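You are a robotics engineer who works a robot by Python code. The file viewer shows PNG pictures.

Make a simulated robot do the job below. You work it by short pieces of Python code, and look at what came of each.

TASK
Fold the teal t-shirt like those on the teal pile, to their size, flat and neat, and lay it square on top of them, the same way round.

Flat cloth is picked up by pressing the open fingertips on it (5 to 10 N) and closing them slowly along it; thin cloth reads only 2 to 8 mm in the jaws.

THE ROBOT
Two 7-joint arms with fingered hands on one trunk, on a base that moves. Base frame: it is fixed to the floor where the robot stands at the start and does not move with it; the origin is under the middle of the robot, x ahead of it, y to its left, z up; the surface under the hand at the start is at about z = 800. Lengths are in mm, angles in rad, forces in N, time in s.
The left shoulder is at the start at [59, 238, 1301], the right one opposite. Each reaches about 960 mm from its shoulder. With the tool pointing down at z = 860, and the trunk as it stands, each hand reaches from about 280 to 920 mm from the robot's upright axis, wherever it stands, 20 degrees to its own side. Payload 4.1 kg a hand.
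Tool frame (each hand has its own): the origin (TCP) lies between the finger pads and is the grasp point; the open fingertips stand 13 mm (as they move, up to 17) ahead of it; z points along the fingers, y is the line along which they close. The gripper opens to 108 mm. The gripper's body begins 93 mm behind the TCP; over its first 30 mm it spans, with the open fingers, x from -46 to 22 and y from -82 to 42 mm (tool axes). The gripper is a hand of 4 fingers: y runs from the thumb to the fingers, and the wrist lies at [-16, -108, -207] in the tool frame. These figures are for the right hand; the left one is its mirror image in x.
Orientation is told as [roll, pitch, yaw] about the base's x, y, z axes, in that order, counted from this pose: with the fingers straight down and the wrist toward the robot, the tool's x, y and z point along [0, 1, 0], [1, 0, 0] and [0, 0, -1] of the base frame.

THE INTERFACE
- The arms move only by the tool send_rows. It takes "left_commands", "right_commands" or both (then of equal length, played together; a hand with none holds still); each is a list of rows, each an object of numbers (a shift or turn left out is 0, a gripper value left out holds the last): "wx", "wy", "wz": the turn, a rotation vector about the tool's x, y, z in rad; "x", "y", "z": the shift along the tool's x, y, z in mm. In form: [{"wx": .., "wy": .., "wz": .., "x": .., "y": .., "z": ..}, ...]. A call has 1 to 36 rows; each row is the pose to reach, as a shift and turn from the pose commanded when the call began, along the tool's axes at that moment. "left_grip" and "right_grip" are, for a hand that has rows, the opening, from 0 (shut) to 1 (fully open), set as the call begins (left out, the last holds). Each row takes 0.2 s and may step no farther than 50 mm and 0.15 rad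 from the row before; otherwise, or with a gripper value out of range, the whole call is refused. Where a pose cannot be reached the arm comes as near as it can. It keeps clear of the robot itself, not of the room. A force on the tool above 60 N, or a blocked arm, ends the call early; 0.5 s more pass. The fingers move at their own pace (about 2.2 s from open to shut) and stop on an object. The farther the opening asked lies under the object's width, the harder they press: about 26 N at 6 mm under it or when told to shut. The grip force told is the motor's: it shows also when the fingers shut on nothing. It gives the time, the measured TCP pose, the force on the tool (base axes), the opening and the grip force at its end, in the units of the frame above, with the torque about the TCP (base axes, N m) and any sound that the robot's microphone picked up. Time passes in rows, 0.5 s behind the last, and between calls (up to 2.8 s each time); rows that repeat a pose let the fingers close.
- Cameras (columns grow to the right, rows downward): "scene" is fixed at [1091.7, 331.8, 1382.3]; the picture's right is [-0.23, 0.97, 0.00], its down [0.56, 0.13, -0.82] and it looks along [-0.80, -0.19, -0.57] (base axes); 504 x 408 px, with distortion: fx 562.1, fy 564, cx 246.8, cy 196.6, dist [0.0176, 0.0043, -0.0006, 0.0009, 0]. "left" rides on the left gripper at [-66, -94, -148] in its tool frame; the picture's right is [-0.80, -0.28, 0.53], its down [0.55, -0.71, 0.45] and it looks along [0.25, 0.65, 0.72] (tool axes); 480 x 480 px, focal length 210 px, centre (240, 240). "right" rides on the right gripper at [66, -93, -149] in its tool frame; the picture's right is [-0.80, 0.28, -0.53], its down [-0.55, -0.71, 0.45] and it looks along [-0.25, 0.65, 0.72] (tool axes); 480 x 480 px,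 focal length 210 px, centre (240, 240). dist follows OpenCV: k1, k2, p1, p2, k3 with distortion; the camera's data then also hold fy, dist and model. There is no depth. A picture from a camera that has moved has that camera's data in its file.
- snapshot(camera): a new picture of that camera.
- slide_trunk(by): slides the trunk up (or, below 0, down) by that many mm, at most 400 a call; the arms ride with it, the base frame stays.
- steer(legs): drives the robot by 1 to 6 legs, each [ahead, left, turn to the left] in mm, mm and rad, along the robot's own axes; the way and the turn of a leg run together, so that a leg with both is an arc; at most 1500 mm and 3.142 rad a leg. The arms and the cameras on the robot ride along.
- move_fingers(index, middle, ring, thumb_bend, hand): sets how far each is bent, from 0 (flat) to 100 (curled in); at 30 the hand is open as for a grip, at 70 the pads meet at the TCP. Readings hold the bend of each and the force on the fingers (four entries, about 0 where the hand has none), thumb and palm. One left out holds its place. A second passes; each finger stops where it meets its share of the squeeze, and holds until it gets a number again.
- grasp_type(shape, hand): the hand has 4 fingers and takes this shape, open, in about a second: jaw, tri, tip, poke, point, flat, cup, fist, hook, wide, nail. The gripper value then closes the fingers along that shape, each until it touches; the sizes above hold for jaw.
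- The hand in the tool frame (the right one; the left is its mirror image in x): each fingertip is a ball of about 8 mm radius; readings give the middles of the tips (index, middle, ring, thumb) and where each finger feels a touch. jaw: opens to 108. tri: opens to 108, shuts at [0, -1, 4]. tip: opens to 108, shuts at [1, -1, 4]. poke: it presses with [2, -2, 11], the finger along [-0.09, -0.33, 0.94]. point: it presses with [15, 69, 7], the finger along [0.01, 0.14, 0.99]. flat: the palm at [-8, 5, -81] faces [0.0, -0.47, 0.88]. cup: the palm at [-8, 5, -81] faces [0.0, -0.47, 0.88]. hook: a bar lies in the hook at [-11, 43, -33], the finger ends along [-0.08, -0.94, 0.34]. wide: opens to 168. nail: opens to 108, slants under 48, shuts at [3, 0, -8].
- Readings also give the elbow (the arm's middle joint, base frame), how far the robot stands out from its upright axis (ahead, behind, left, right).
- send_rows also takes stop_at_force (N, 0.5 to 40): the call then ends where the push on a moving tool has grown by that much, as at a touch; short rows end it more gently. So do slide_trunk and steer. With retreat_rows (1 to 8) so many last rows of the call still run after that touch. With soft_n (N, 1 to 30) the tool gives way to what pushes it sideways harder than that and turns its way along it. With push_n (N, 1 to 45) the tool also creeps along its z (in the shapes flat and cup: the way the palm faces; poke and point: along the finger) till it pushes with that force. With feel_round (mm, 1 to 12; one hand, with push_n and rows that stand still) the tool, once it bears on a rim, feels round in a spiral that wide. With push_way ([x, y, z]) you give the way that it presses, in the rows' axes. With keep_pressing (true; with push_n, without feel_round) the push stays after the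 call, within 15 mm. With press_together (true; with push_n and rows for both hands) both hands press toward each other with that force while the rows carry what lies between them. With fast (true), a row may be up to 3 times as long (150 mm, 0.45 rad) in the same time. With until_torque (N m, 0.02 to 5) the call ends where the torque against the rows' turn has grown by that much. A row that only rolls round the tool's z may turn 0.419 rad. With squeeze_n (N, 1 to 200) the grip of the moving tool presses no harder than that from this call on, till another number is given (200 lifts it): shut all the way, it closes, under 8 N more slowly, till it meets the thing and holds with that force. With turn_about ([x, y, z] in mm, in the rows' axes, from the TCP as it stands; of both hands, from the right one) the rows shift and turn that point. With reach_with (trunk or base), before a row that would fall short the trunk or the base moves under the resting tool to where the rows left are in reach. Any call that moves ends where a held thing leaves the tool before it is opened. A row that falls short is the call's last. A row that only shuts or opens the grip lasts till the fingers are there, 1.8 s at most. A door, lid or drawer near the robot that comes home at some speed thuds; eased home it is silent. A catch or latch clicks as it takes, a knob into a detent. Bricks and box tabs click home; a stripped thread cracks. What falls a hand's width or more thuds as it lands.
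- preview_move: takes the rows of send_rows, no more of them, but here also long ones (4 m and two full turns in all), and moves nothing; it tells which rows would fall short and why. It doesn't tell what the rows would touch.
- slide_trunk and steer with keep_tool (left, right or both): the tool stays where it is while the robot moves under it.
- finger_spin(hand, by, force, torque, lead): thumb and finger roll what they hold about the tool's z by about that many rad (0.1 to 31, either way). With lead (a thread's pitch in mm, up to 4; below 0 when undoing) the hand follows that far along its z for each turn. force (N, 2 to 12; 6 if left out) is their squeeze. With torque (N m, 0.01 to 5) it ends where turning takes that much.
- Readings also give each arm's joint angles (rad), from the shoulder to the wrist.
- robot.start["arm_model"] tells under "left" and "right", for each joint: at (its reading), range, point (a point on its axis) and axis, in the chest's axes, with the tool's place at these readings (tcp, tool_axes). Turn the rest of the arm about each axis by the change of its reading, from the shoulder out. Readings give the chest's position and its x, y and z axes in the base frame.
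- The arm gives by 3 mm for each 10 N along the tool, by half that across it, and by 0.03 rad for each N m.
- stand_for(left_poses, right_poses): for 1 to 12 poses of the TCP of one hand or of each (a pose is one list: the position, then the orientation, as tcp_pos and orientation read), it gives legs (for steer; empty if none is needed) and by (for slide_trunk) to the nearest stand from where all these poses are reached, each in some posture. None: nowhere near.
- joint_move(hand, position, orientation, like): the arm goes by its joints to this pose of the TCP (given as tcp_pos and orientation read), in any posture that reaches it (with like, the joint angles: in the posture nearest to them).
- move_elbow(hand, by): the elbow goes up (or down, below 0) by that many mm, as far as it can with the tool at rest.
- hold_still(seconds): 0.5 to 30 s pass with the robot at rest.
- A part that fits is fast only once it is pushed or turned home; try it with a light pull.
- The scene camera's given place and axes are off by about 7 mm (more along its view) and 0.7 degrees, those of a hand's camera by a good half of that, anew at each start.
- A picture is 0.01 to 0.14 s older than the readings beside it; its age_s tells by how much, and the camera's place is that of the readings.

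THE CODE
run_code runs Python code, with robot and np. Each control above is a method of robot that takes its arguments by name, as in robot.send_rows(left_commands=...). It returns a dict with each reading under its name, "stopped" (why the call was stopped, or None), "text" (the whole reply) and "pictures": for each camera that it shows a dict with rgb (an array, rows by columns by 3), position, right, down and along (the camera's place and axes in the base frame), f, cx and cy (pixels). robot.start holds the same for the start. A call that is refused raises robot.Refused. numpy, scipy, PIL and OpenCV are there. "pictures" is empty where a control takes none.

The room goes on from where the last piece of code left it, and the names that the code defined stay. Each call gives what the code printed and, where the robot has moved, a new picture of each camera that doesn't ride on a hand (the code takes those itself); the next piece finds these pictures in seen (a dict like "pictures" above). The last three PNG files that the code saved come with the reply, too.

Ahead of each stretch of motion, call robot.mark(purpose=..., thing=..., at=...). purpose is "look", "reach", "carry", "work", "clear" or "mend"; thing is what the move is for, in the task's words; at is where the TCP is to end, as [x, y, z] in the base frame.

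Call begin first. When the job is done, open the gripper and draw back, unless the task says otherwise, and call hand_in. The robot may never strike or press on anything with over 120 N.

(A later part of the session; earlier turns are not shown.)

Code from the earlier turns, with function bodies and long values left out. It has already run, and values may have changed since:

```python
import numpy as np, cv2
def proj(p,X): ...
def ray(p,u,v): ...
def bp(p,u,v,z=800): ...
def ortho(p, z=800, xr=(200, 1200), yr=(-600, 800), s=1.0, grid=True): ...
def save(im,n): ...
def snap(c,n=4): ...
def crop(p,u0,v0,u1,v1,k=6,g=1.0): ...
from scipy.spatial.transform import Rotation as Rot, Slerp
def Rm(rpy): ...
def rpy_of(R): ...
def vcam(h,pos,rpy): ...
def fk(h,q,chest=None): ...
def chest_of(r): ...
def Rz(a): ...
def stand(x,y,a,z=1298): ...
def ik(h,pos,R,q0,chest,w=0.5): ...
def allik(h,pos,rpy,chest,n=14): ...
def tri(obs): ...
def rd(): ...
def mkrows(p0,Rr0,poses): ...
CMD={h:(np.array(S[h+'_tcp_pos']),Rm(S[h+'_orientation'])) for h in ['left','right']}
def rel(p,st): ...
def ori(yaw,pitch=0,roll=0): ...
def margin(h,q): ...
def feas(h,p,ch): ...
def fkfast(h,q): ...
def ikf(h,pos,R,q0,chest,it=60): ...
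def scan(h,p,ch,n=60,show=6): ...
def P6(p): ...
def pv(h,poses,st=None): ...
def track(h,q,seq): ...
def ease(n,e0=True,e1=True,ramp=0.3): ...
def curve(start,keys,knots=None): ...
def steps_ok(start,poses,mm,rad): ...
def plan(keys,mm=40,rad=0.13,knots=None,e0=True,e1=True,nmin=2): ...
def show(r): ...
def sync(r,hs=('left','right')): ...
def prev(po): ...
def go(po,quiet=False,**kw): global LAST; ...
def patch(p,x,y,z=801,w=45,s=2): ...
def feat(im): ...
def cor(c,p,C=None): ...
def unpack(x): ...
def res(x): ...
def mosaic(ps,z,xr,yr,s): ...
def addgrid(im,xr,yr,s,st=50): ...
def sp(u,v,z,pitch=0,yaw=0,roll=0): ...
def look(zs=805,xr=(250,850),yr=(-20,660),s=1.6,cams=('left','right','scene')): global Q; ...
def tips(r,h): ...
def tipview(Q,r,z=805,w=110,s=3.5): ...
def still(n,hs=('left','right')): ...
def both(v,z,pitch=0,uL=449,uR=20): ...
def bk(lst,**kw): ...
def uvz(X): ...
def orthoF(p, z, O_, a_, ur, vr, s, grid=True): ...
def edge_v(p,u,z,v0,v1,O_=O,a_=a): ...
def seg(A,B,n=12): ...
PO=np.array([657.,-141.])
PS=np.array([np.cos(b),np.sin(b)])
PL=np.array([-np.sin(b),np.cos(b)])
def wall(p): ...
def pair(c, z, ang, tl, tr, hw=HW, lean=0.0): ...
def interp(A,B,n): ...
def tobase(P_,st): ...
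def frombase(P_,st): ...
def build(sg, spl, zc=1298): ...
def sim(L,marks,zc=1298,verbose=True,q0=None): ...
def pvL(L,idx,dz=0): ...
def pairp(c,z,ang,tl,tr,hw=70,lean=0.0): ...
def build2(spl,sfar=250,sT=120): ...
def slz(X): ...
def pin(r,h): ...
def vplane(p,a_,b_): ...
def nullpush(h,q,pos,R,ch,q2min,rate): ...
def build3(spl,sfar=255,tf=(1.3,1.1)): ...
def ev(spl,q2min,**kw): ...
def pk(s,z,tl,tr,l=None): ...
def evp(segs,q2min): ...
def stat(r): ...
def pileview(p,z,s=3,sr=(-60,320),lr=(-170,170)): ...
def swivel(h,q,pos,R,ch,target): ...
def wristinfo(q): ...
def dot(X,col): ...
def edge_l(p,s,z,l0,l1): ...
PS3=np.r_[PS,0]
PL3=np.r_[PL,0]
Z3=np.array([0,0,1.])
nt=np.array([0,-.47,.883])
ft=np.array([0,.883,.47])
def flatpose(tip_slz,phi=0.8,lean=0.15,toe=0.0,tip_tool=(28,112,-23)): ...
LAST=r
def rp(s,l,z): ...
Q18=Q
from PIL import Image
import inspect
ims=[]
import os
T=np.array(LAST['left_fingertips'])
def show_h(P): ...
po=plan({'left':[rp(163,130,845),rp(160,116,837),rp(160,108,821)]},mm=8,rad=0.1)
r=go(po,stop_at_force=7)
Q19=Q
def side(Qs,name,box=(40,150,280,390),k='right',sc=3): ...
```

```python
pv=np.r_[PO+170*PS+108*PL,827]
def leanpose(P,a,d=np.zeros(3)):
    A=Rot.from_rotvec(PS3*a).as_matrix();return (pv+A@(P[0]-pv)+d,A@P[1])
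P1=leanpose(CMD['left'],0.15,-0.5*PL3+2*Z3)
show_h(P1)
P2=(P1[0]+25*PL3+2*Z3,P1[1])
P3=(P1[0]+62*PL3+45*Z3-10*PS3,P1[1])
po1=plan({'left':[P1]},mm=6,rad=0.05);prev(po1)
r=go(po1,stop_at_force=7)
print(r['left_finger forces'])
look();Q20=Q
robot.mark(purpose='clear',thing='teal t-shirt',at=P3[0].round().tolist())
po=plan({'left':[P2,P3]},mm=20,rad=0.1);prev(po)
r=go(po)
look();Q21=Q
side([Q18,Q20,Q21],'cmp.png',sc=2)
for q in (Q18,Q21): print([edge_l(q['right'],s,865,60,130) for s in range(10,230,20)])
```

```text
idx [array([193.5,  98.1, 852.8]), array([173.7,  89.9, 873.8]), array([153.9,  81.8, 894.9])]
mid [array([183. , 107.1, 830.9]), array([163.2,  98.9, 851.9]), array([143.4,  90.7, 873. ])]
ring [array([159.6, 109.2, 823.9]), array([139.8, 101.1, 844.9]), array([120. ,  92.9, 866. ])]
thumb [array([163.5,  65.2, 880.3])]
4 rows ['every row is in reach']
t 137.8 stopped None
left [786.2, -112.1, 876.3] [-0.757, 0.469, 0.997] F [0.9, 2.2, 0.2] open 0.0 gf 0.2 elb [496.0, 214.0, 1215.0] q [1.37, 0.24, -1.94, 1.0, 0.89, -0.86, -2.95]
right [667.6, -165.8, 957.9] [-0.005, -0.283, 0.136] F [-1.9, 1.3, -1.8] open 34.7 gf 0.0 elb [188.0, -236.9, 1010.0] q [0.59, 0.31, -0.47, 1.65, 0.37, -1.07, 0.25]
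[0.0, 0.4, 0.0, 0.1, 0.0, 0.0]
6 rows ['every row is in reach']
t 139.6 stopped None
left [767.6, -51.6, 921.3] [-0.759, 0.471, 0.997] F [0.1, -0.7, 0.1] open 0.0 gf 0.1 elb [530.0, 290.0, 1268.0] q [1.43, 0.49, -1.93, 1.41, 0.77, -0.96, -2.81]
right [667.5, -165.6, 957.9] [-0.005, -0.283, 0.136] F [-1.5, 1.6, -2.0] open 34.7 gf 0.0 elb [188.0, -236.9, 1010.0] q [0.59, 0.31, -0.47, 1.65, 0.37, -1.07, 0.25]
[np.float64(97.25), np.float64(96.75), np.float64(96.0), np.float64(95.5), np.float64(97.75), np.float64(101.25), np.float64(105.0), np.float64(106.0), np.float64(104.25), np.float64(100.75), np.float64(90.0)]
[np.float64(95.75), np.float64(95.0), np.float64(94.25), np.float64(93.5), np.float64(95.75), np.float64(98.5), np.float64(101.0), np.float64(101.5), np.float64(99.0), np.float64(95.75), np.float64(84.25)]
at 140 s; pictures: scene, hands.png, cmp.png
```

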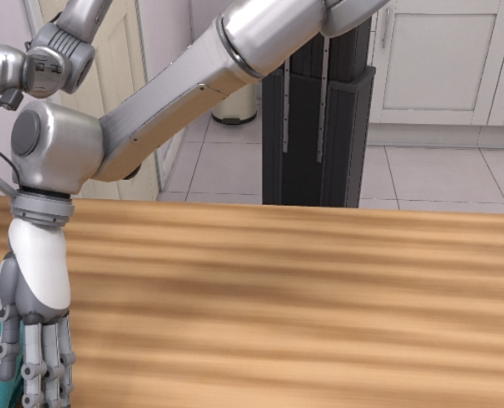

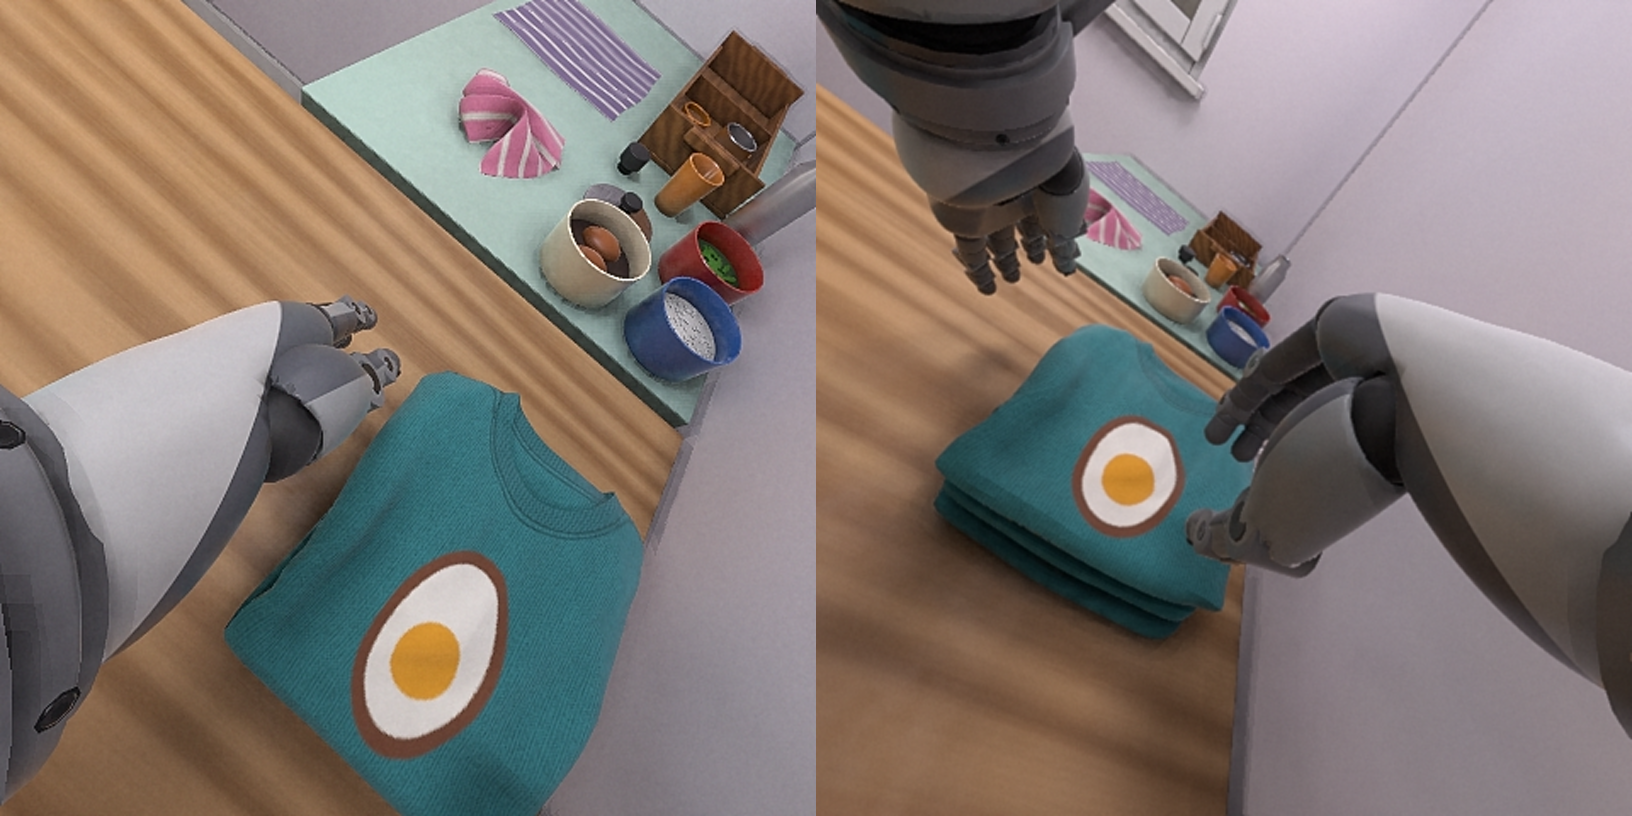

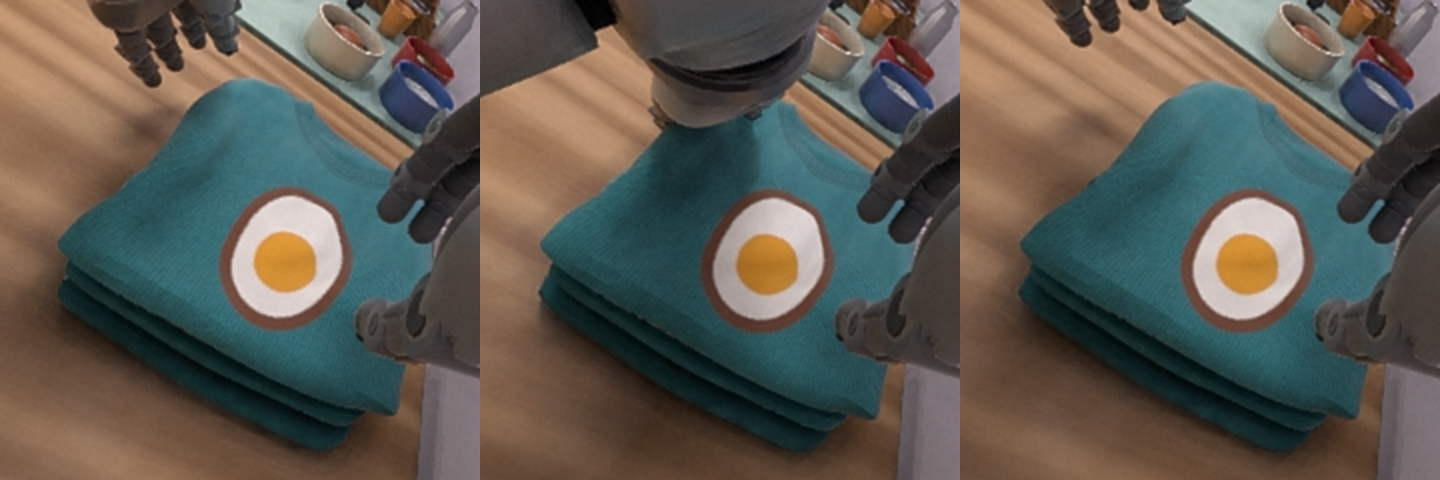

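```python
for nm,q in (('Q19',Q19),('Q20',Q20),('Q21',Q21)):
    for k in ('left','right'):
        c=slz(q[k]['position'])
        if k=='right' and nm!='Q21': continue
        print(nm,k,c,[float(edge_l(q[k],s,862,-60,-150)) for s in range(10,230,20)])
ims=[]
for q,k in ((Q20,'left'),(Q21,'left'),(Q21,'right')):
    im=np.ascontiguousarray(pileview(q[k],862,s=2)).copy()
    cv2.rectangle(im,(int((170-99)*2),int((320-246)*2)),(int((170+98)*2),640),(255,0,0),1)
    ims.append(im)
Image.fromarray(np.hstack(ims)).save('ortho3.png')
```

```text
Q19 left [  77.7   73.7 1057.1] [-76.5, -99.0, -105.5, -112.25, -115.5, -114.5, -112.0, -109.75, -107.75, -107.5, -102.75]
Q20 left [  77.8   38.6 1051.2] [-60.0, -88.25, -106.5, -112.75, -116.25, -116.0, -115.25, -114.0, -112.5, -112.0, -106.75]
Q21 left [  68.   101.4 1096.2] [-60.0, -93.75, -107.25, -113.75, -117.25, -116.25, -114.25, -112.5, -110.75, -110.5, -105.5]
Q21 right [-119.5   37.4 1071.4] [-98.25, -99.5, -60.0, -66.25, -95.75, -103.5, -112.25, -60.0, -60.0, -60.0, -60.0]
at 140 s; pictures: none, as the robot has not moved
```

```python
Image.fromarray(np.hstack(ims)).resize((1632,608),Image.LANCZOS).save('ortho4.png')
Image.fromarray(Q20['left']['rgb']).resize((960,960),Image.LANCZOS).save('q20l.png')
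```

```text
at 140 s; pictures: ortho4.png, q20l.png
```

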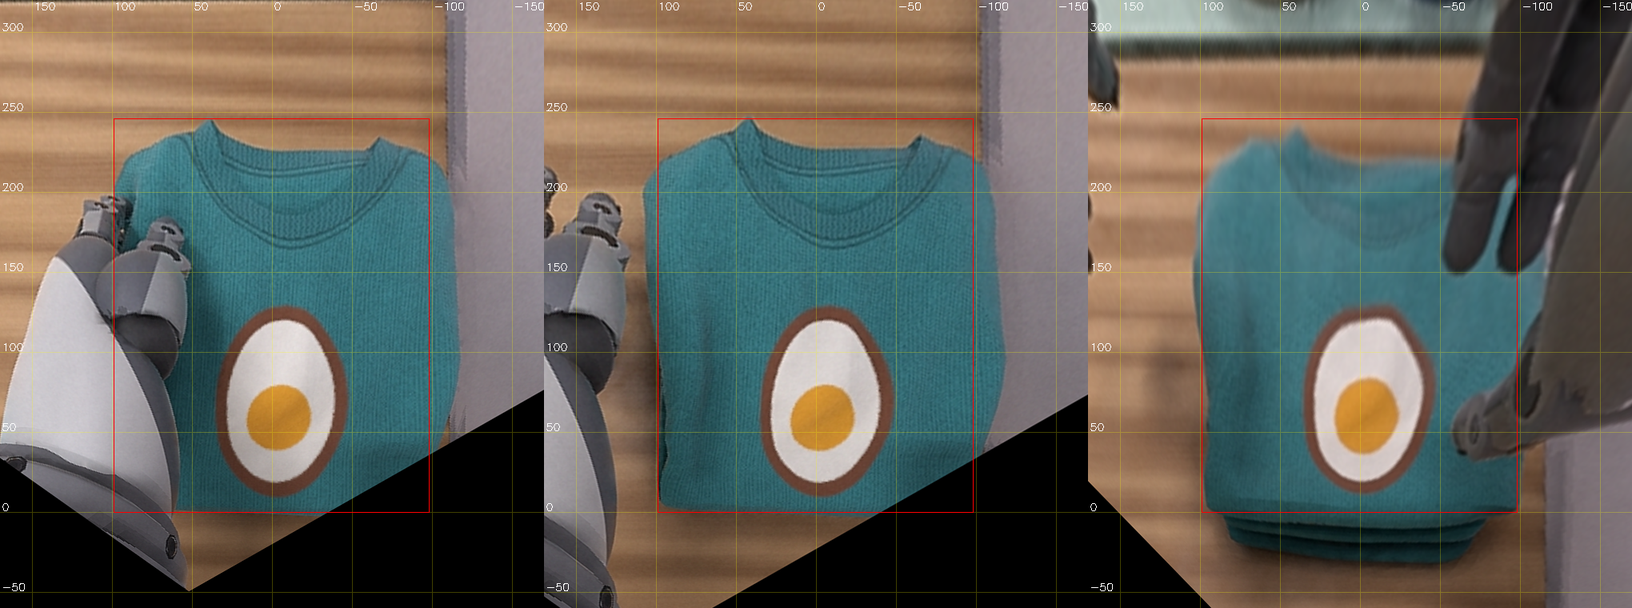

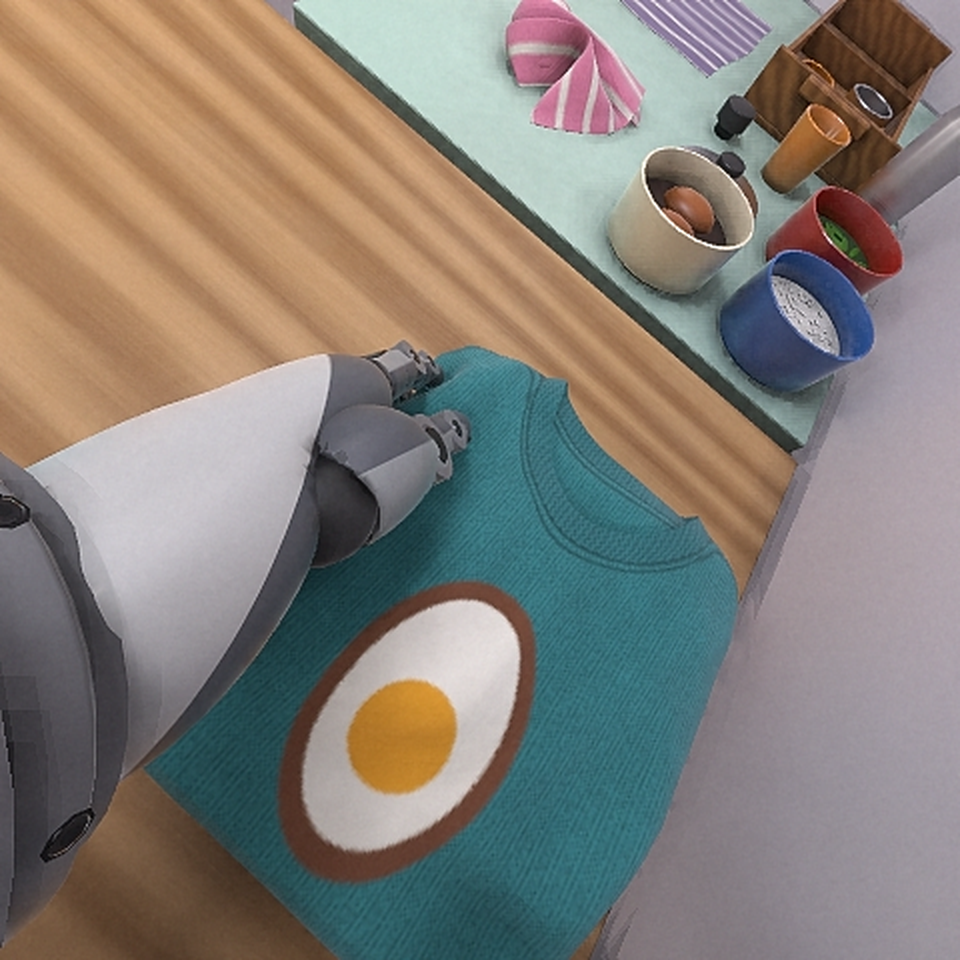

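```python
TR=T*np.array([-1,1,1])
def flatR(tip_slz,phi=0.8,lean=0.5,toe=0.0):
    n=PL3;f=-np.cos(phi)*Z3+np.sin(phi)*PS3
    A=Rz(-toe)@Rot.from_rotvec(-PS3*lean).as_matrix()
    n=A@n;f=A@f
    R=np.c_[np.cross(f,n),f,n]@np.c_[[1,0,0],ft,nt].T
    R=Rot.from_matrix(R).as_matrix()
    X=np.r_[PO+tip_slz[0]*PS+tip_slz[1]*PL,tip_slz[2]]
    return X-R@TR[2],R
def show_r(P):
    p,R=P
    for nme,t in zip(['idx','mid','ring','thumb'],TR):
        out=[slz(p+R@t).tolist()]
        if nme!='thumb':
            for d in (30,60): out.append(slz(p+R@(t-d*np.array(ft))).tolist())
        print(' ',nme,out)
    w=p+R@np.array([-16,-108,-207]);print('  wrist',slz(w),'wall',round(wall(w)),'cam',slz(p+R@np.array([66,-93,-149])),'knuckle worst',[slz(p+R@np.array([x,42,-123])).tolist() for x in (-46,22)])
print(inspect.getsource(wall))
for lean,toe in ((0.5,0.0),(0.45,0.1),(0.35,0.2)):
    P=flatR((118,-116,824),0.8,lean,toe);print(lean,toe,np.round(ori(P[1]),2),P[0].round());show_r(P)
    pre=flatR((112,-126,880),0.8,lean,toe)
    print(evp([('p',(CMD['left'],pre)),('p',(CMD['left'],P))],0.25))
print('left wrist',slz(CMD['left'][0]+CMD['left'][1]@np.array([16,-108,-207])),'cam',slz(Q21['left']['position']))
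```

```text
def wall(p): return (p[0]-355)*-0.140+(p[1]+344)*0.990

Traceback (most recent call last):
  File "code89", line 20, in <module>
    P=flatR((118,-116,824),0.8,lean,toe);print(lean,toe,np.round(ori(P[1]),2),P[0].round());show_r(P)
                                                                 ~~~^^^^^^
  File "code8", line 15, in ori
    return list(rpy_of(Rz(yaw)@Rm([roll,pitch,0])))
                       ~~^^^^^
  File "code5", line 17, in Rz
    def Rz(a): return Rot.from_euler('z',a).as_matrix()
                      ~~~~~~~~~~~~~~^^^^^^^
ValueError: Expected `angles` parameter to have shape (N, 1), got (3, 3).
at 140 s; pictures: none, as the robot has not moved
```

```python
for lean,toe in ((0.5,0.0),(0.45,0.1),(0.35,0.2)):
    P=flatR((118,-116,824),0.8,lean,toe);print(lean,toe,np.round(rpy_of(P[1]),2),P[0].round());show_r(P)
    pre=flatR((112,-126,880),0.8,lean,toe)
    print(evp([('p',(CMD['left'],pre)),('p',(CMD['left'],P))],0.25))
print('left wrist',slz(CMD['left'][0]+CMD['left'][1]@np.array([16,-108,-207])),'cam',slz(Q21['left']['position']))
print('wall at l=-160:',wall(np.r_[PO+100*PS-160*PL,800]))
print(robot.start['arm_model']['right'])
```

```text
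0.5 0.0 [ 0.73  0.32 -0.7 ] [ 741. -143.  861.]
  idx [[149.3, -100.0, 853.5], [127.8, -89.9, 871.9], [106.2, -79.9, 890.2]]
  mid [[140.7, -112.1, 832.3], [119.2, -102.0, 850.6], [97.7, -92.0, 869.0]]
  ring [[118.0, -116.0, 824.0], [96.5, -106.0, 842.3], [74.9, -96.0, 860.7]]
  thumb [[116.4, -65.0, 874.3]]
  wrist [ -65.9  -70.8 1031.6] wall 88 cam [  20.3  -17.4 1037.3] knuckle worst [[36.5, -135.3, 905.9], [83.9, -111.9, 948.7]]
{'left': '0/1.38 0/1.38', 'right': '0/1.14/w146 0/1.01/w141'}
0.45 0.1 [ 0.76  0.36 -0.79] [ 751. -141.  866.]
  idx [[150.6, -104.6, 854.3], [130.1, -93.5, 873.1], [109.6, -82.3, 891.9]]
  mid [[141.0, -114.8, 832.5], [120.4, -103.6, 851.3], [99.9, -92.4, 870.1]]
  ring [[118.0, -116.0, 824.0], [97.5, -104.8, 842.8], [77.0, -93.6, 861.7]]
  thumb [[121.2, -67.7, 876.8]]
  wrist [ -61.5  -63.1 1033.6] wall 96 cam [  29.5  -18.9 1042. ] knuckle worst [[34.5, -131.1, 904.8], [83.8, -114.8, 948.7]]
{'left': '0/1.38 0/1.38', 'right': '0/1.12/w146 0/0.99/w149'}
0.35 0.2 [ 0.83  0.43 -0.86] [ 761. -142.  876.]
  idx [[151.0, -111.0, 855.6], [131.3, -99.7, 875.2], [111.6, -88.4, 894.8]]
  mid [[140.8, -117.9, 832.8], [121.1, -106.6, 852.4], [101.4, -95.3, 872.1]]
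  ring [[118.0, -116.0, 824.0], [98.3, -104.7, 843.6], [78.7, -93.4, 863.3]]
  thumb [[124.9, -73.6, 881.4]]
  wrist [ -59.5  -66.1 1036. ] wall 93 cam [  35.2  -32.3 1049.7] knuckle worst [[31.9, -130.5, 902.1], [81.6, -123.6, 947.9]]
{'left': '0/1.38 0/1.38', 'right': '0/1.11/w146 0/0.98/w154'}
left wrist [ -17.4  148.3 1093.7] cam [  68.   101.4 1096.2]
wall at l=-160: -1.5337305402852621
{'at': [0.58591, -0.185, -0.54454, 1.95966, -0.27803, -2.00294, 0.58835], 'range': [[-1.15192, 2.96706], [-0.40143, 2.56563], [-2.56563, 2.56563], [0.03491, 2.51327], [-2.86234, 2.86234], [-2.00713, 2.00713], [-3.00197, 3.00197]], 'point': [[67.0, -168.9, 0.0], [79.1, -241.4, 3.3], [135.5, -215.0, -93.2], [285.3, -133.4, -302.2], [343.4, -66.2, -237.0], [450.5, -8.0, -37.5], [483.7, -7.8, -81.3]], 'axis': [[-0.0007, -0.9561, 0.2931], [-0.832, -0.1621, -0.5306], [0.4911, 0.2297, -0.8403], [0.6517, -0.7369, 0.1795], [0.3486, 0.5012, 0.792], [0.4418, -0.8331, 0.3328], [0.6046, 0.0024, -0.7965]], 'slides': [False, False, False, False, False, False, False], 'tcp': [559.4, 8.9, -244.0], 'tool_axes': [[0.0003, 1.0, 0.0033], [1.0, -0.0004, 0.0035], [0.0035, 0.0033, -1.0]]}
at 140 s; pictures: none, as the robot has not moved
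```

```python
LEAN,TOE=0.40,0.15
def rr(s,l,z): return flatR((s,l,z),0.8,LEAN,TOE)
pre=rr(106,-121,892)
from scipy.spatial.transform import Slerp
P0=CMD['right'];tip0=P0[0]+P0[1]@TR[2];tip1=pre[0]+pre[1]@TR[2]
sl=Slerp([0,1],Rot.from_matrix([P0[1],pre[1]]))
def mid(u):
    R=sl(u).as_matrix();t=(1-u)*tip0+u*tip1+np.sin(np.pi*u)*(12*Z3+8*PL3);return t-R@TR[2],R
keysR=[mid(0.33),mid(0.66),pre]
Lpre=rp(166,138,858)
poA=plan({'right':keysR,'left':[Lpre]},mm=35,rad=0.135)
for (p,R),(pl,Rl) in zip(poA['right'],poA['left']):
    tp=np.array([slz(p+R@t) for t in TR]);w=p+R@np.array([-16,-108,-207])
    cr=p+R@np.array([66,-93,-149]);cl=pl+Rl@np.array([-66,-94,-148])
    print(slz(p),'tips minl',tp[:,1].min(),'minz',tp[:,2].min(),'wrist wall',round(wall(w)),'knuck',min(slz(p+R@np.array([x,42,-123]))[1] for x in (-46,22)),'cam-cam',round(np.linalg.norm(cr-cl)))
print(evp([('p',(Lpre,k)) for k in keysR],0.25))
prev(poA)
show_h(Lpre)
```

```text
[  7.7 -23.  957.6] tips minl -60.7 minz 1001.4 wrist wall 121 knuck -71.9 cam-cam 200
[  9.8 -16.6 956.9] tips minl -62.1 minz 1000.8 wrist wall 125 knuck -73.3 cam-cam 193
[ 13.5  -8.5 956. ] tips minl -64.6 minz 999.5 wrist wall 131 knuck -75.8 cam-cam 182
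[ 18.2  -1.6 954.9] tips minl -68.4 minz 991.2 wrist wall 134 knuck -79.8 cam-cam 171
[ 23.2   2.7 953.9] tips minl -73.8 minz 982.0 wrist wall 135 knuck -85.4 cam-cam 160
[ 29.5   5.2 952.9] tips minl -80.0 minz 971.9 wrist wall 134 knuck -91.9 cam-cam 150
[ 37.7   6.9 952.1] tips minl -85.5 minz 961.1 wrist wall 132 knuck -97.8 cam-cam 140
[ 46.4   7.4 951. ] tips minl -90.7 minz 949.6 wrist wall 129 knuck -103.3 cam-cam 131
[ 54.6   6.2 949.5] tips minl -95.5 minz 938.2 wrist wall 125 knuck -108.6 cam-cam 127
[ 62.8   2.5 947.4] tips minl -101.2 minz 926.7 wrist wall 118 knuck -114.7 cam-cam 126
[ 71.1  -3.3 944.7] tips minl -107.7 minz 914.7 wrist wall 109 knuck -121.7 cam-cam 129
[ 78.6 -10.4 941.9] tips minl -114.2 minz 903.5 wrist wall 100 knuck -128.6 cam-cam 136
[ 84.  -16.1 939.7] tips minl -118.9 minz 895.6 wrist wall 93 knuck -133.6 cam-cam 143
[ 86.4 -18.9 938.7] tips minl -121.3 minz 892.0 wrist wall 89 knuck -135.9 cam-cam 147
{'left': '0/1.29 0/1.29 0/1.29', 'right': '0/1.56/w138 0/1.43/w143 0/1.21/w138'}
14 rows ['every row is in reach']
idx [array([199.5, 132.2, 888.9]), array([179.7, 127.3, 910.9]), array([159.9, 122.4, 933. ])]
mid [array([189. , 137.8, 865.9]), array([169.2, 132.9, 888. ]), array([149.4, 128. , 910. ])]
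ring [array([165.6, 138.9, 858.7]), array([145.8, 134. , 880.7]), array([126. , 129.1, 902.7])]
thumb [array([169.5, 103.9, 921.1])]
at 140 s; pictures: scene
```

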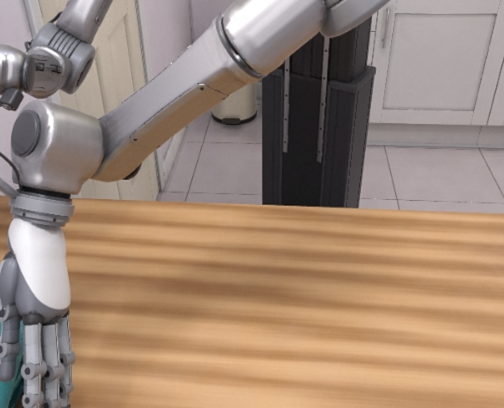

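```python
robot.mark(purpose='reach',thing='teal t-shirt (its right and left edges)',at=pre[0].round().tolist())
r=robot.grasp_type(shape='flat',hand='right');LAST=r
print(r['right_fingertips'],r['right_tcp_pos'])
r=go(poA)
print([slz(x) for x in tips(r,'right')],'elbow wall',wall(r['right_elbow']))
look();Q22=Q
```

```text
[[11.7, 101.7, -23.9], [-11.8, 107.2, -12.6], [-34.7, 100.2, -19.3], [14.2, 52.5, -29.3]] [667.7, -165.5, 958.1]
t 143.8 stopped None
left [786.9, -72.7, 924.5] [-0.878, 0.578, 0.937] F [-0.3, -0.7, 0.3] open 0.0 gf 0.1 elb [527.0, 293.0, 1248.0] q [1.38, 0.48, -1.89, 1.32, 0.66, -0.85, -2.73]
right [745.4, -147.2, 938.0] [0.796, 0.398, -0.824] F [1.1, 1.8, -0.1] open 103.7 gf 0.0 elb [254.0, -210.0, 1052.0] q [0.78, 0.22, -0.43, 1.23, 0.53, -1.09, 1.46]
[array([ 138.4, -110.6,  922.9]), array([ 130.6, -120.1,  899.7]), array([ 106.7, -121.3,  890.6]), array([112.1, -75.9, 945.8])] elbow wall 146.8
at 144 s; pictures: scene, hands.png
```

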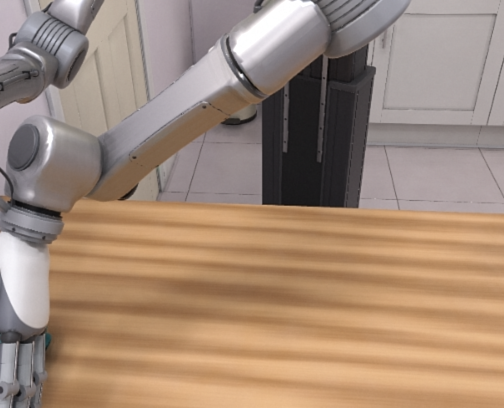

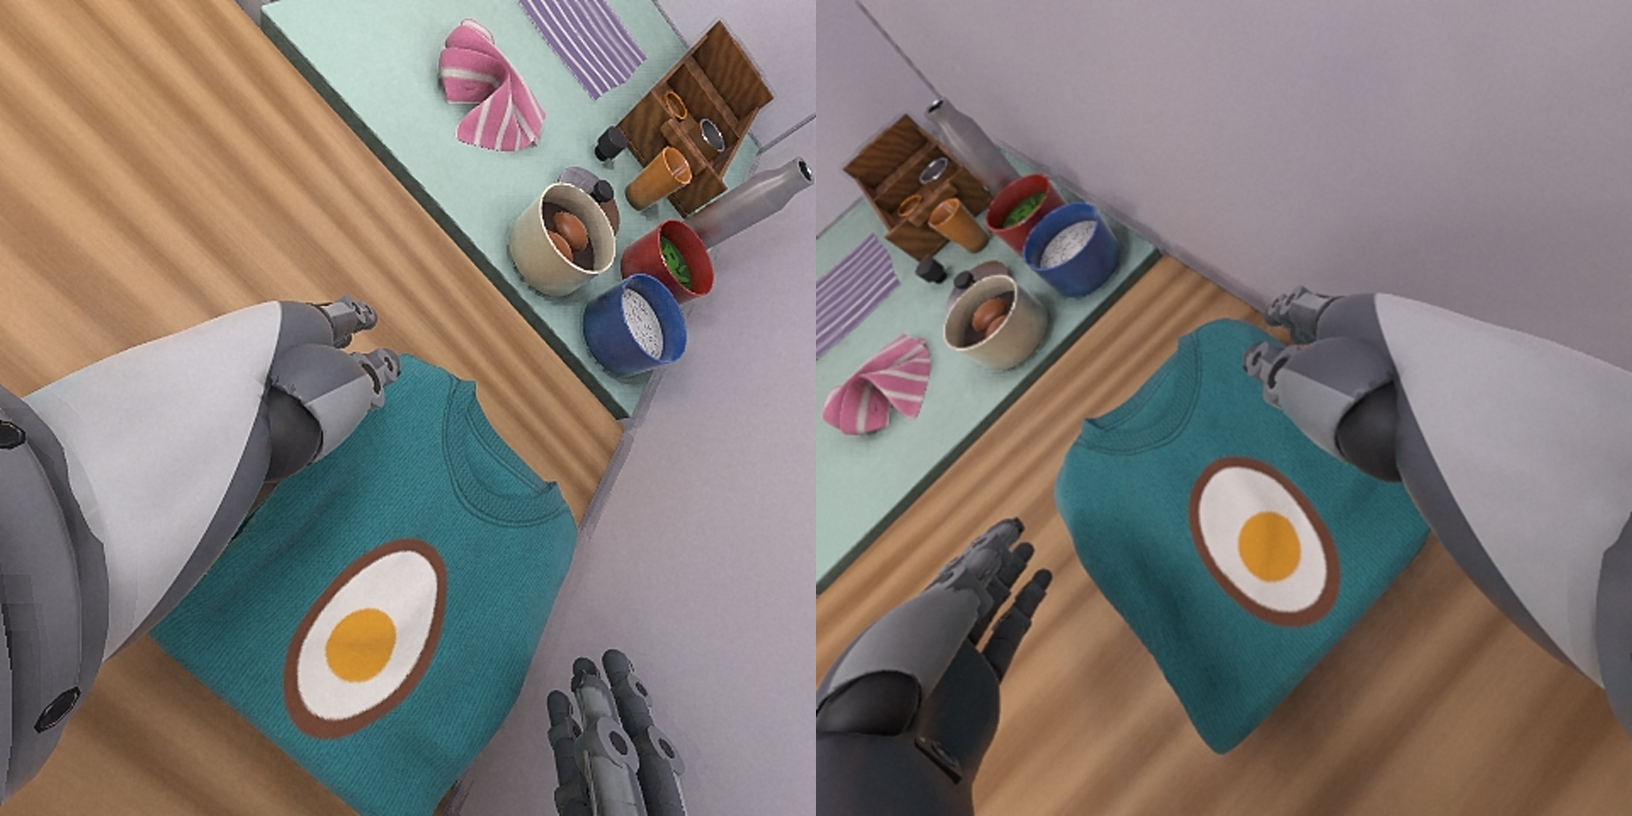

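```python
keysR=[rr(109,-126,868),rr(112,-125,844),rr(112,-116,824)]
keysL=[rp(165,132,850),rp(163,123,839),rp(160,110,822)]
po=plan({'right':keysR,'left':keysL},mm=9,rad=0.1)
prev(po)
print([slz(p+R@TR[2]).tolist() for p,R in po['right']])
robot.mark(purpose='work',thing='teal t-shirt (square its edges with the pile)',at=keysR[-1][0].round().tolist())
r=go(po,stop_at_force=8)
print([slz(x) for x in tips(r,'right')],r['right_finger forces'],r['left_finger forces'],'elbow wall',wall(r['right_elbow']))
look();Q23=Q
```

```text
10 rows ['every row is in reach']
[[106.4, -122.0, 889.1], [107.2, -123.9, 882.4], [108.2, -125.5, 874.2], [109.3, -126.0, 865.8], [110.6, -125.9, 857.3], [111.7, -125.4, 848.8], [112.1, -124.4, 840.7], [112.2, -121.3, 832.8], [112.1, -117.8, 826.7], [112.0, -116.0, 824.0]]
t 147.3 stopped None
left [784.7, -101.5, 889.3] [-0.88, 0.576, 0.936] F [0.4, 0.1, 0.3] open 0.0 gf 0.1 elb [511.0, 257.0, 1216.0] q [1.33, 0.35, -1.9, 1.14, 0.67, -0.8, -2.74]
right [750.6, -141.8, 870.3] [0.794, 0.393, -0.826] F [0.2, -2.1, 2.3] open 103.7 gf 0.0 elb [255.0, -190.0, 1045.0] q [0.77, 0.17, -0.45, 1.04, 0.52, -0.91, 1.4]
[array([ 145.3, -106.7,  855.7]), array([ 135.7, -116.5,  833. ]), array([ 112.5, -116.9,  823.4]), array([117.9, -71.2, 878.4])] [0.0, 0.0, 0.0, 0.0, 0.0, 0.0] [0.1, 0.2, 0.0, 0.0, 0.0, 0.1] elbow wall 166.46
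at 147 s; pictures: scene, hands.png
```

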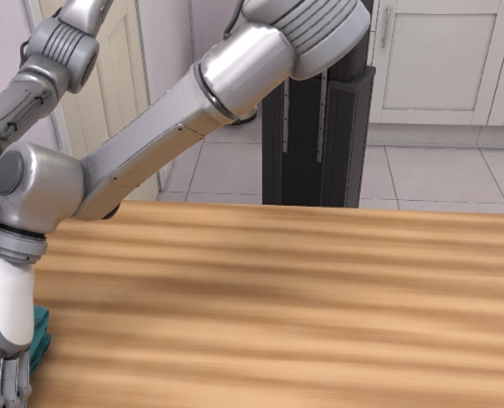

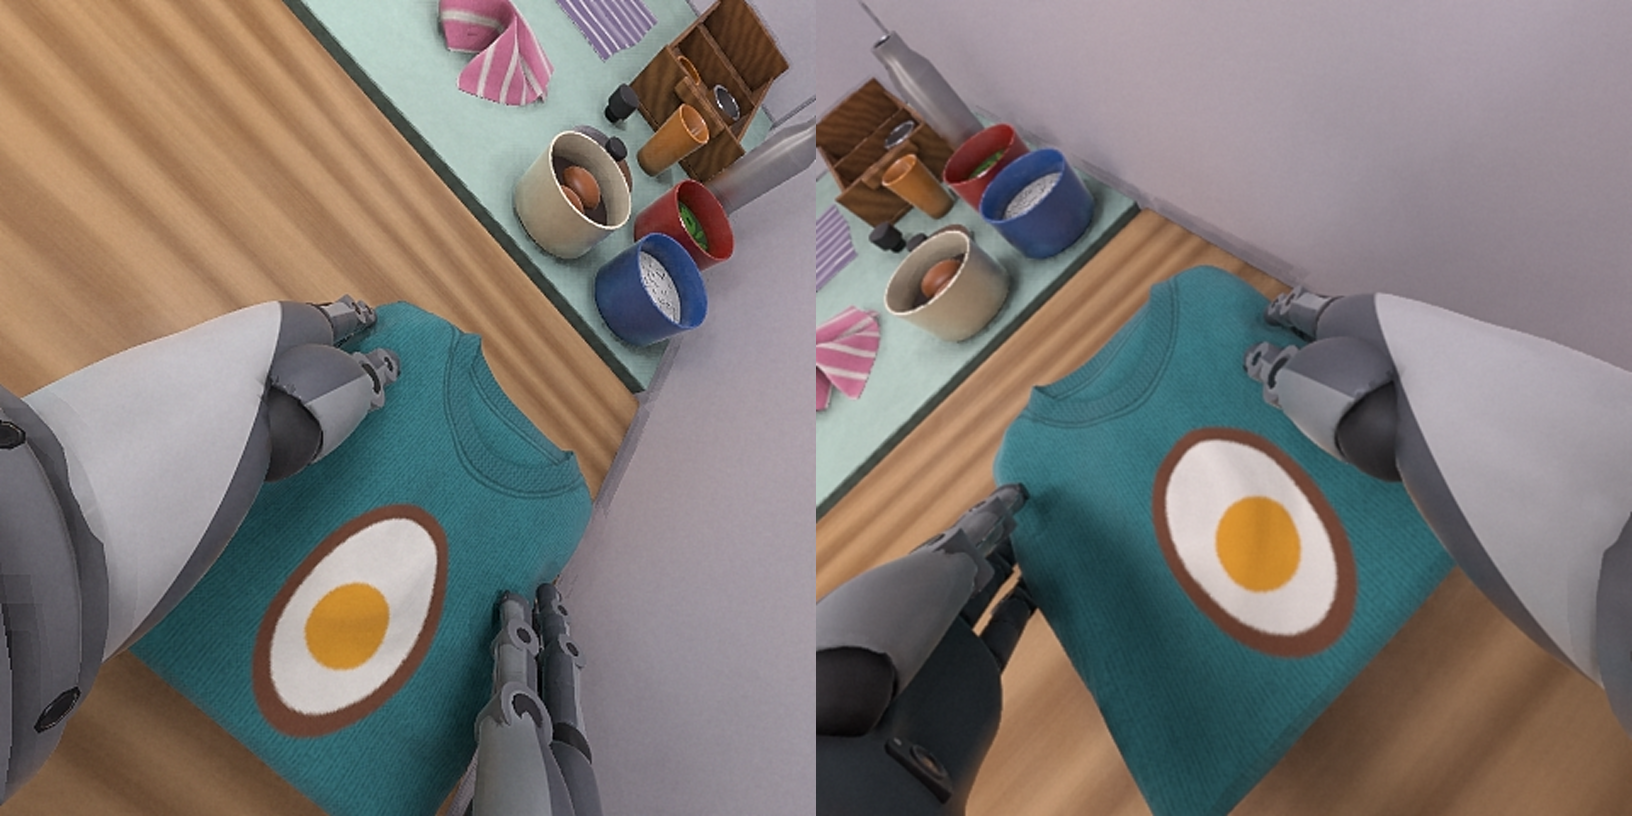

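```python
po=plan({'right':[rr(112,-109,824)],'left':[rp(160,108,822)]},mm=4,rad=0.1)
r=go(po,stop_at_force=7)
print([slz(x) for x in tips(r,'right')],r['right_finger forces'],r['left_finger forces'])
keysR=[rr(112,-124,830),rr(108,-128,862),rr(95,-118,925)]
keysL=[rp(160,127,826),rp(158,146,850),rp(150,170,905)]
po=plan({'right':keysR,'left':keysL},mm=22,rad=0.1)
print([slz(p+R@TR[2]).tolist() for p,R in po['right']])
print(evp([('p',(a,b_)) for a,b_ in zip(keysL,keysR)],0.2))
robot.mark(purpose='clear',thing='teal t-shirt',at=keysR[-1][0].round().tolist())
r=go(po)
print('elbow wall',wall(r['right_elbow']))
look();Q24=Q
for nm,q in (('Q22',Q22),('Q24',Q24)):
    print(nm,'right edge',slz(q['left']['position']),[float(edge_l(q['left'],s,862,-60,-150)) for s in range(10,230,20)])
    print(nm,'left edge',slz(q['right']['position']),[float(edge_l(q['right'],s,862,60,150)) for s in range(10,230,20)])
ims=[]
for q,k in ((Q24,'left'),(Q24,'right')):
    im=np.ascontiguousarray(pileview(q[k],862,s=2)).copy()
    cv2.rectangle(im,(int((170-99)*2),int((320-246)*2)),(int((170+98)*2),640),(255,0,0),1)
    ims.append(im)
Image.fromarray(np.hstack(ims)).save('ortho5.png')
```

```text
t 148.7 stopped None
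left [785.1, -103.0, 889.0] [-0.876, 0.574, 0.941] F [1.0, 2.4, -1.9] open 0.0 gf 0.1 elb [511.0, 255.0, 1215.0] q [1.33, 0.35, -1.9, 1.14, 0.68, -0.8, -2.75]
right [750.2, -135.1, 869.7] [0.792, 0.394, -0.831] F [0.3, -2.5, -0.8] open 103.7 gf 0.1 elb [255.0, -186.0, 1042.0] q [0.76, 0.16, -0.46, 1.05, 0.5, -0.92, 1.42]
[array([ 145.4, -100.3,  855. ]), array([ 134.8, -108.1,  832.5]), array([ 112.5, -110.3,  822.8]), array([118.2, -64.6, 877.8])] [0.0, 0.0, 0.0, 0.0, 0.1, 0.0] [0.0, 2.0, 0.4, 0.1, 0.1, 0.0]
[[112.2, -119.2, 826.6], [111.0, -126.5, 839.5], [108.2, -128.0, 860.6], [105.2, -127.2, 879.4], [101.5, -124.9, 898.0], [97.2, -120.7, 916.4], [95.0, -118.0, 925.0]]
{'left': '0/1.19 0/1.32 0/1.53', 'right': '0/1.02/w152 0/1.12/w140 0/1.33/w126'}
t 150.7 stopped None
left [766.8, -42.9, 972.5] [-0.878, 0.578, 0.937] F [-0.6, 0.3, -1.1] open 0.0 gf 0.0 elb [537.0, 335.0, 1290.0] q [1.44, 0.62, -1.88, 1.56, 0.65, -0.94, -2.69]
right [734.3, -145.5, 971.2] [0.794, 0.394, -0.826] F [0.2, -0.1, -2.0] open 103.7 gf 0.0 elb [250.0, -218.0, 1051.0] q [0.77, 0.24, -0.41, 1.35, 0.52, -1.18, 1.5]
elbow wall 139.44
Q22 right edge [  83.5  103.3 1093.1] [-88.5, -100.75, -107.75, -114.0, -117.25, -116.0, -114.0, -112.25, -110.0, -110.0, -105.25]
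Q22 left edge [  22.   -29.8 1106.7] [95.75, 96.25, 96.25, 95.75, 97.75, 100.25, 102.25, 102.75, 98.75, 96.75, 91.0]
Q24 right edge [  67.6  135.5 1141. ] [-91.25, -95.0, -99.0, -101.5, -103.25, -100.5, -99.25, -100.0, -101.5, -101.75, -99.0]
Q24 left edge [  11.   -26.2 1139.9] [102.0, 102.0, 101.5, 100.75, 102.75, 105.0, 106.75, 107.25, 103.25, 101.0, 95.5]
at 151 s; pictures: scene, hands.png, ortho5.png
```

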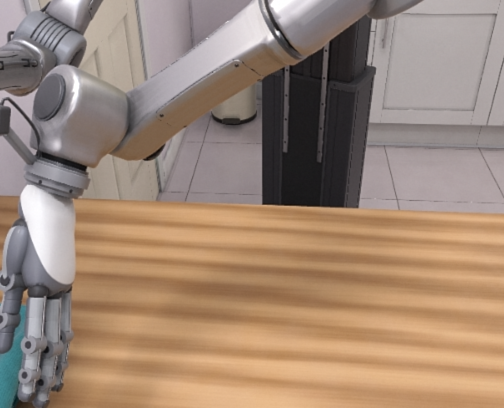

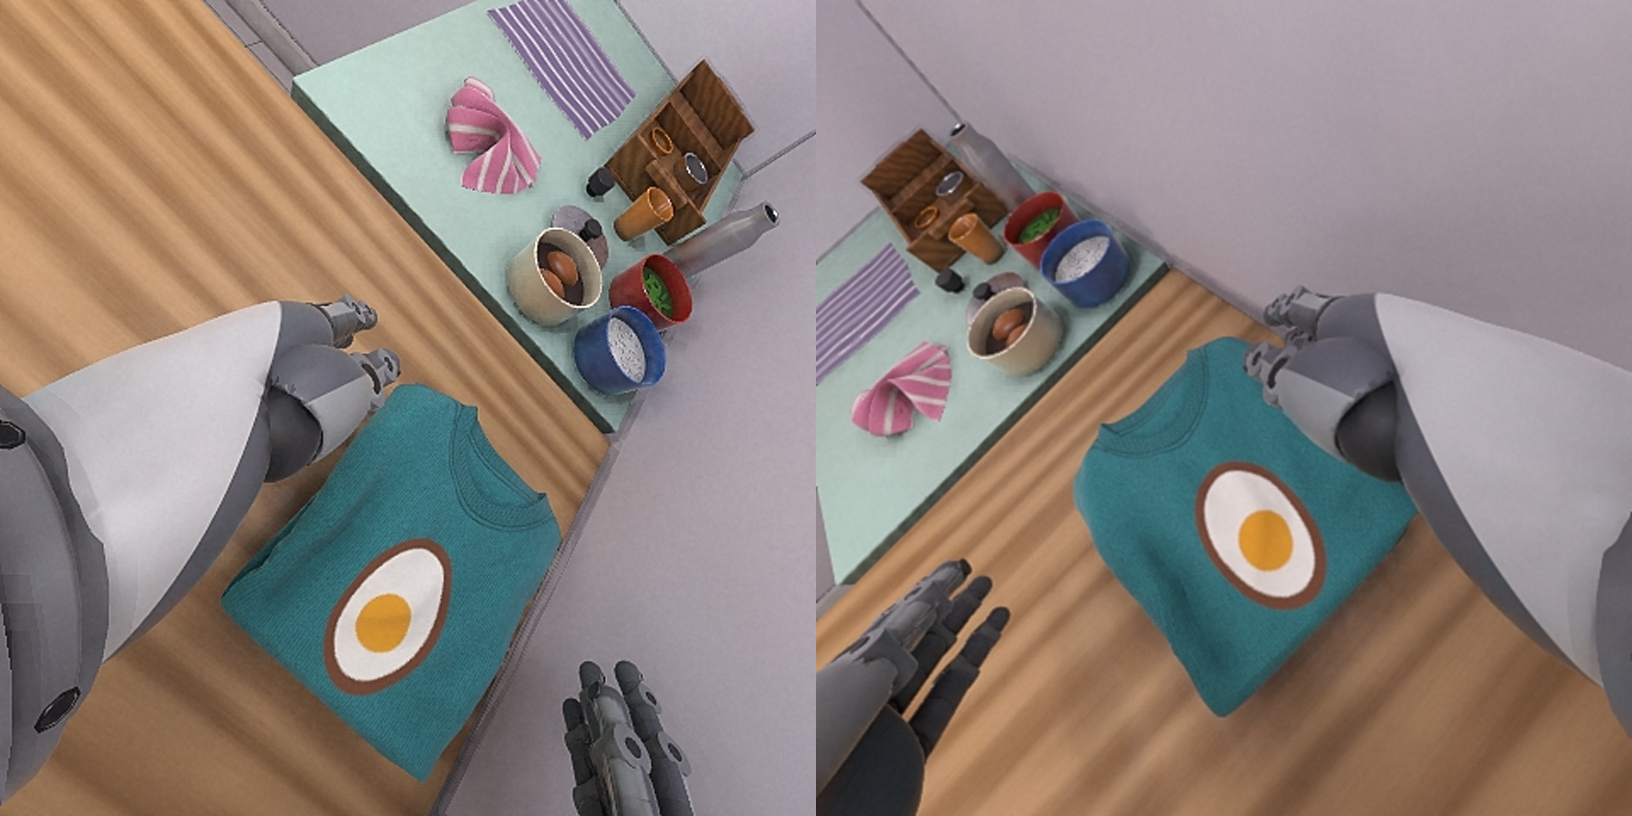

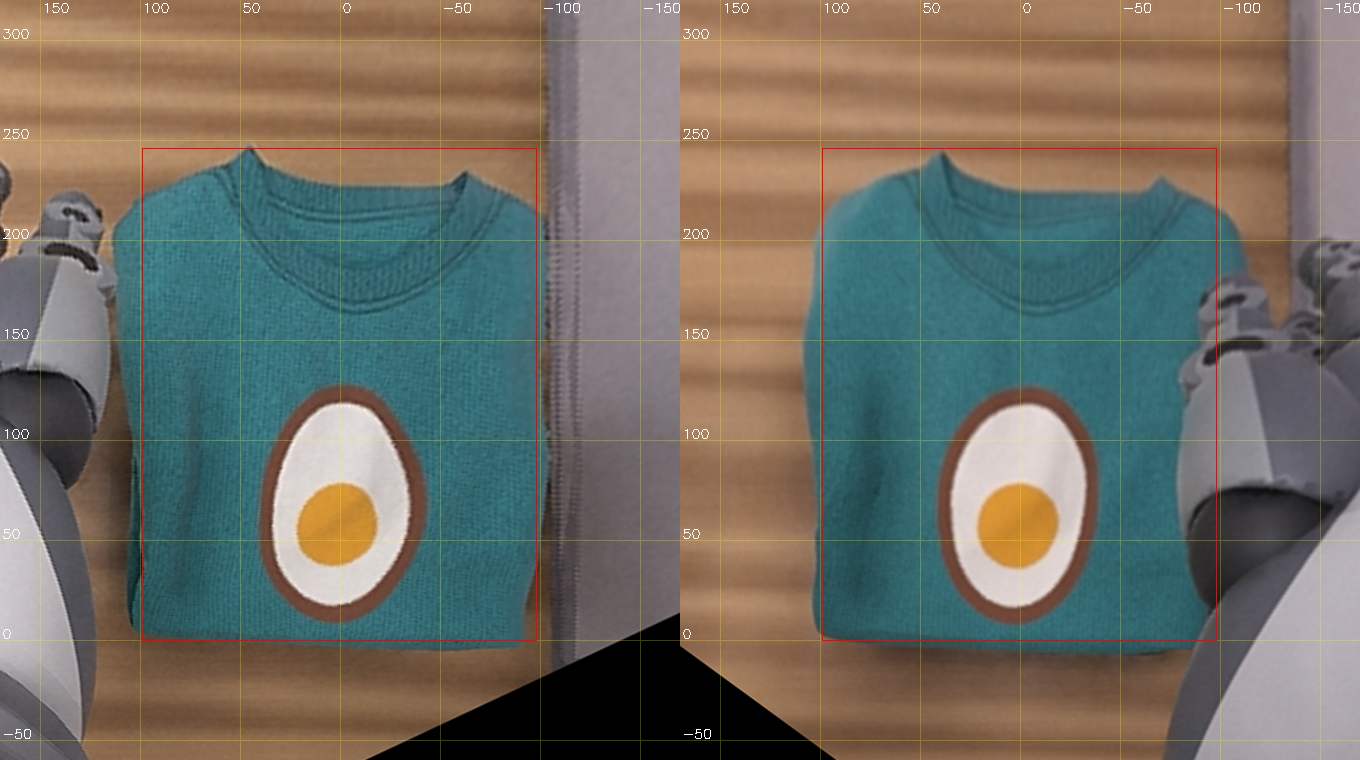

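```python
ims=[]
for z in (842,):
    for k in ('left','right'):
        ims.append(np.ascontiguousarray(pileview(Q24[k],z,s=4,sr=(120,270),lr=(-150,150))))
Image.fromarray(np.vstack(ims)).save('sh.png')
for z in (862,850,840):
    print(z,'Rsh leftcam',[float(edge_l(Q24['left'],s,z,-60,-150)) for s in (170,180,190,200,210,220)],'rightcam',[float(edge_l(Q24['right'],s,z,-60,-150)) for s in (180,190,200,210,220)])
    print(z,'Lsh leftcam',[float(edge_l(Q24['left'],s,z,60,150)) for s in (130,150,170,180,190,200,210,220)],'rightcam',[float(edge_l(Q24['right'],s,z,60,150)) for s in (130,150,170,180,190,200,210,220)])
```

```text
862 Rsh leftcam [-101.5, -102.0, -101.75, -101.0, -99.0, -86.0] rightcam [-97.75, -111.0, -108.25, -103.0, -85.25]
862 Lsh leftcam [108.25, 110.25, 111.25, 111.25, 112.25, 113.0, 108.5, 99.75] rightcam [106.75, 107.25, 103.25, 101.75, 101.0, 100.0, 95.5, 85.75]
850 Rsh leftcam [-111.25, -112.25, -112.5, -111.75, -110.75, -106.0] rightcam [-95.5, -104.0, -114.25, -111.25, -104.75]
850 Lsh leftcam [106.5, 109.0, 109.75, 110.5, 110.75, 111.5, 111.25, 103.75] rightcam [112.25, 113.0, 110.5, 108.25, 106.75, 106.25, 104.75, 100.0]
840 Rsh leftcam [-119.75, -120.25, -120.75, -120.5, -119.75, -118.0] rightcam [-95.5, -100.5, -117.25, -116.5, -113.0]
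840 Lsh leftcam [105.0, 107.75, 108.75, 109.5, 109.25, 110.5, 111.25, 107.5] rightcam [116.5, 117.75, 116.5, 114.0, 112.25, 111.0, 110.75, 108.0]
at 151 s; pictures: sh.png
```

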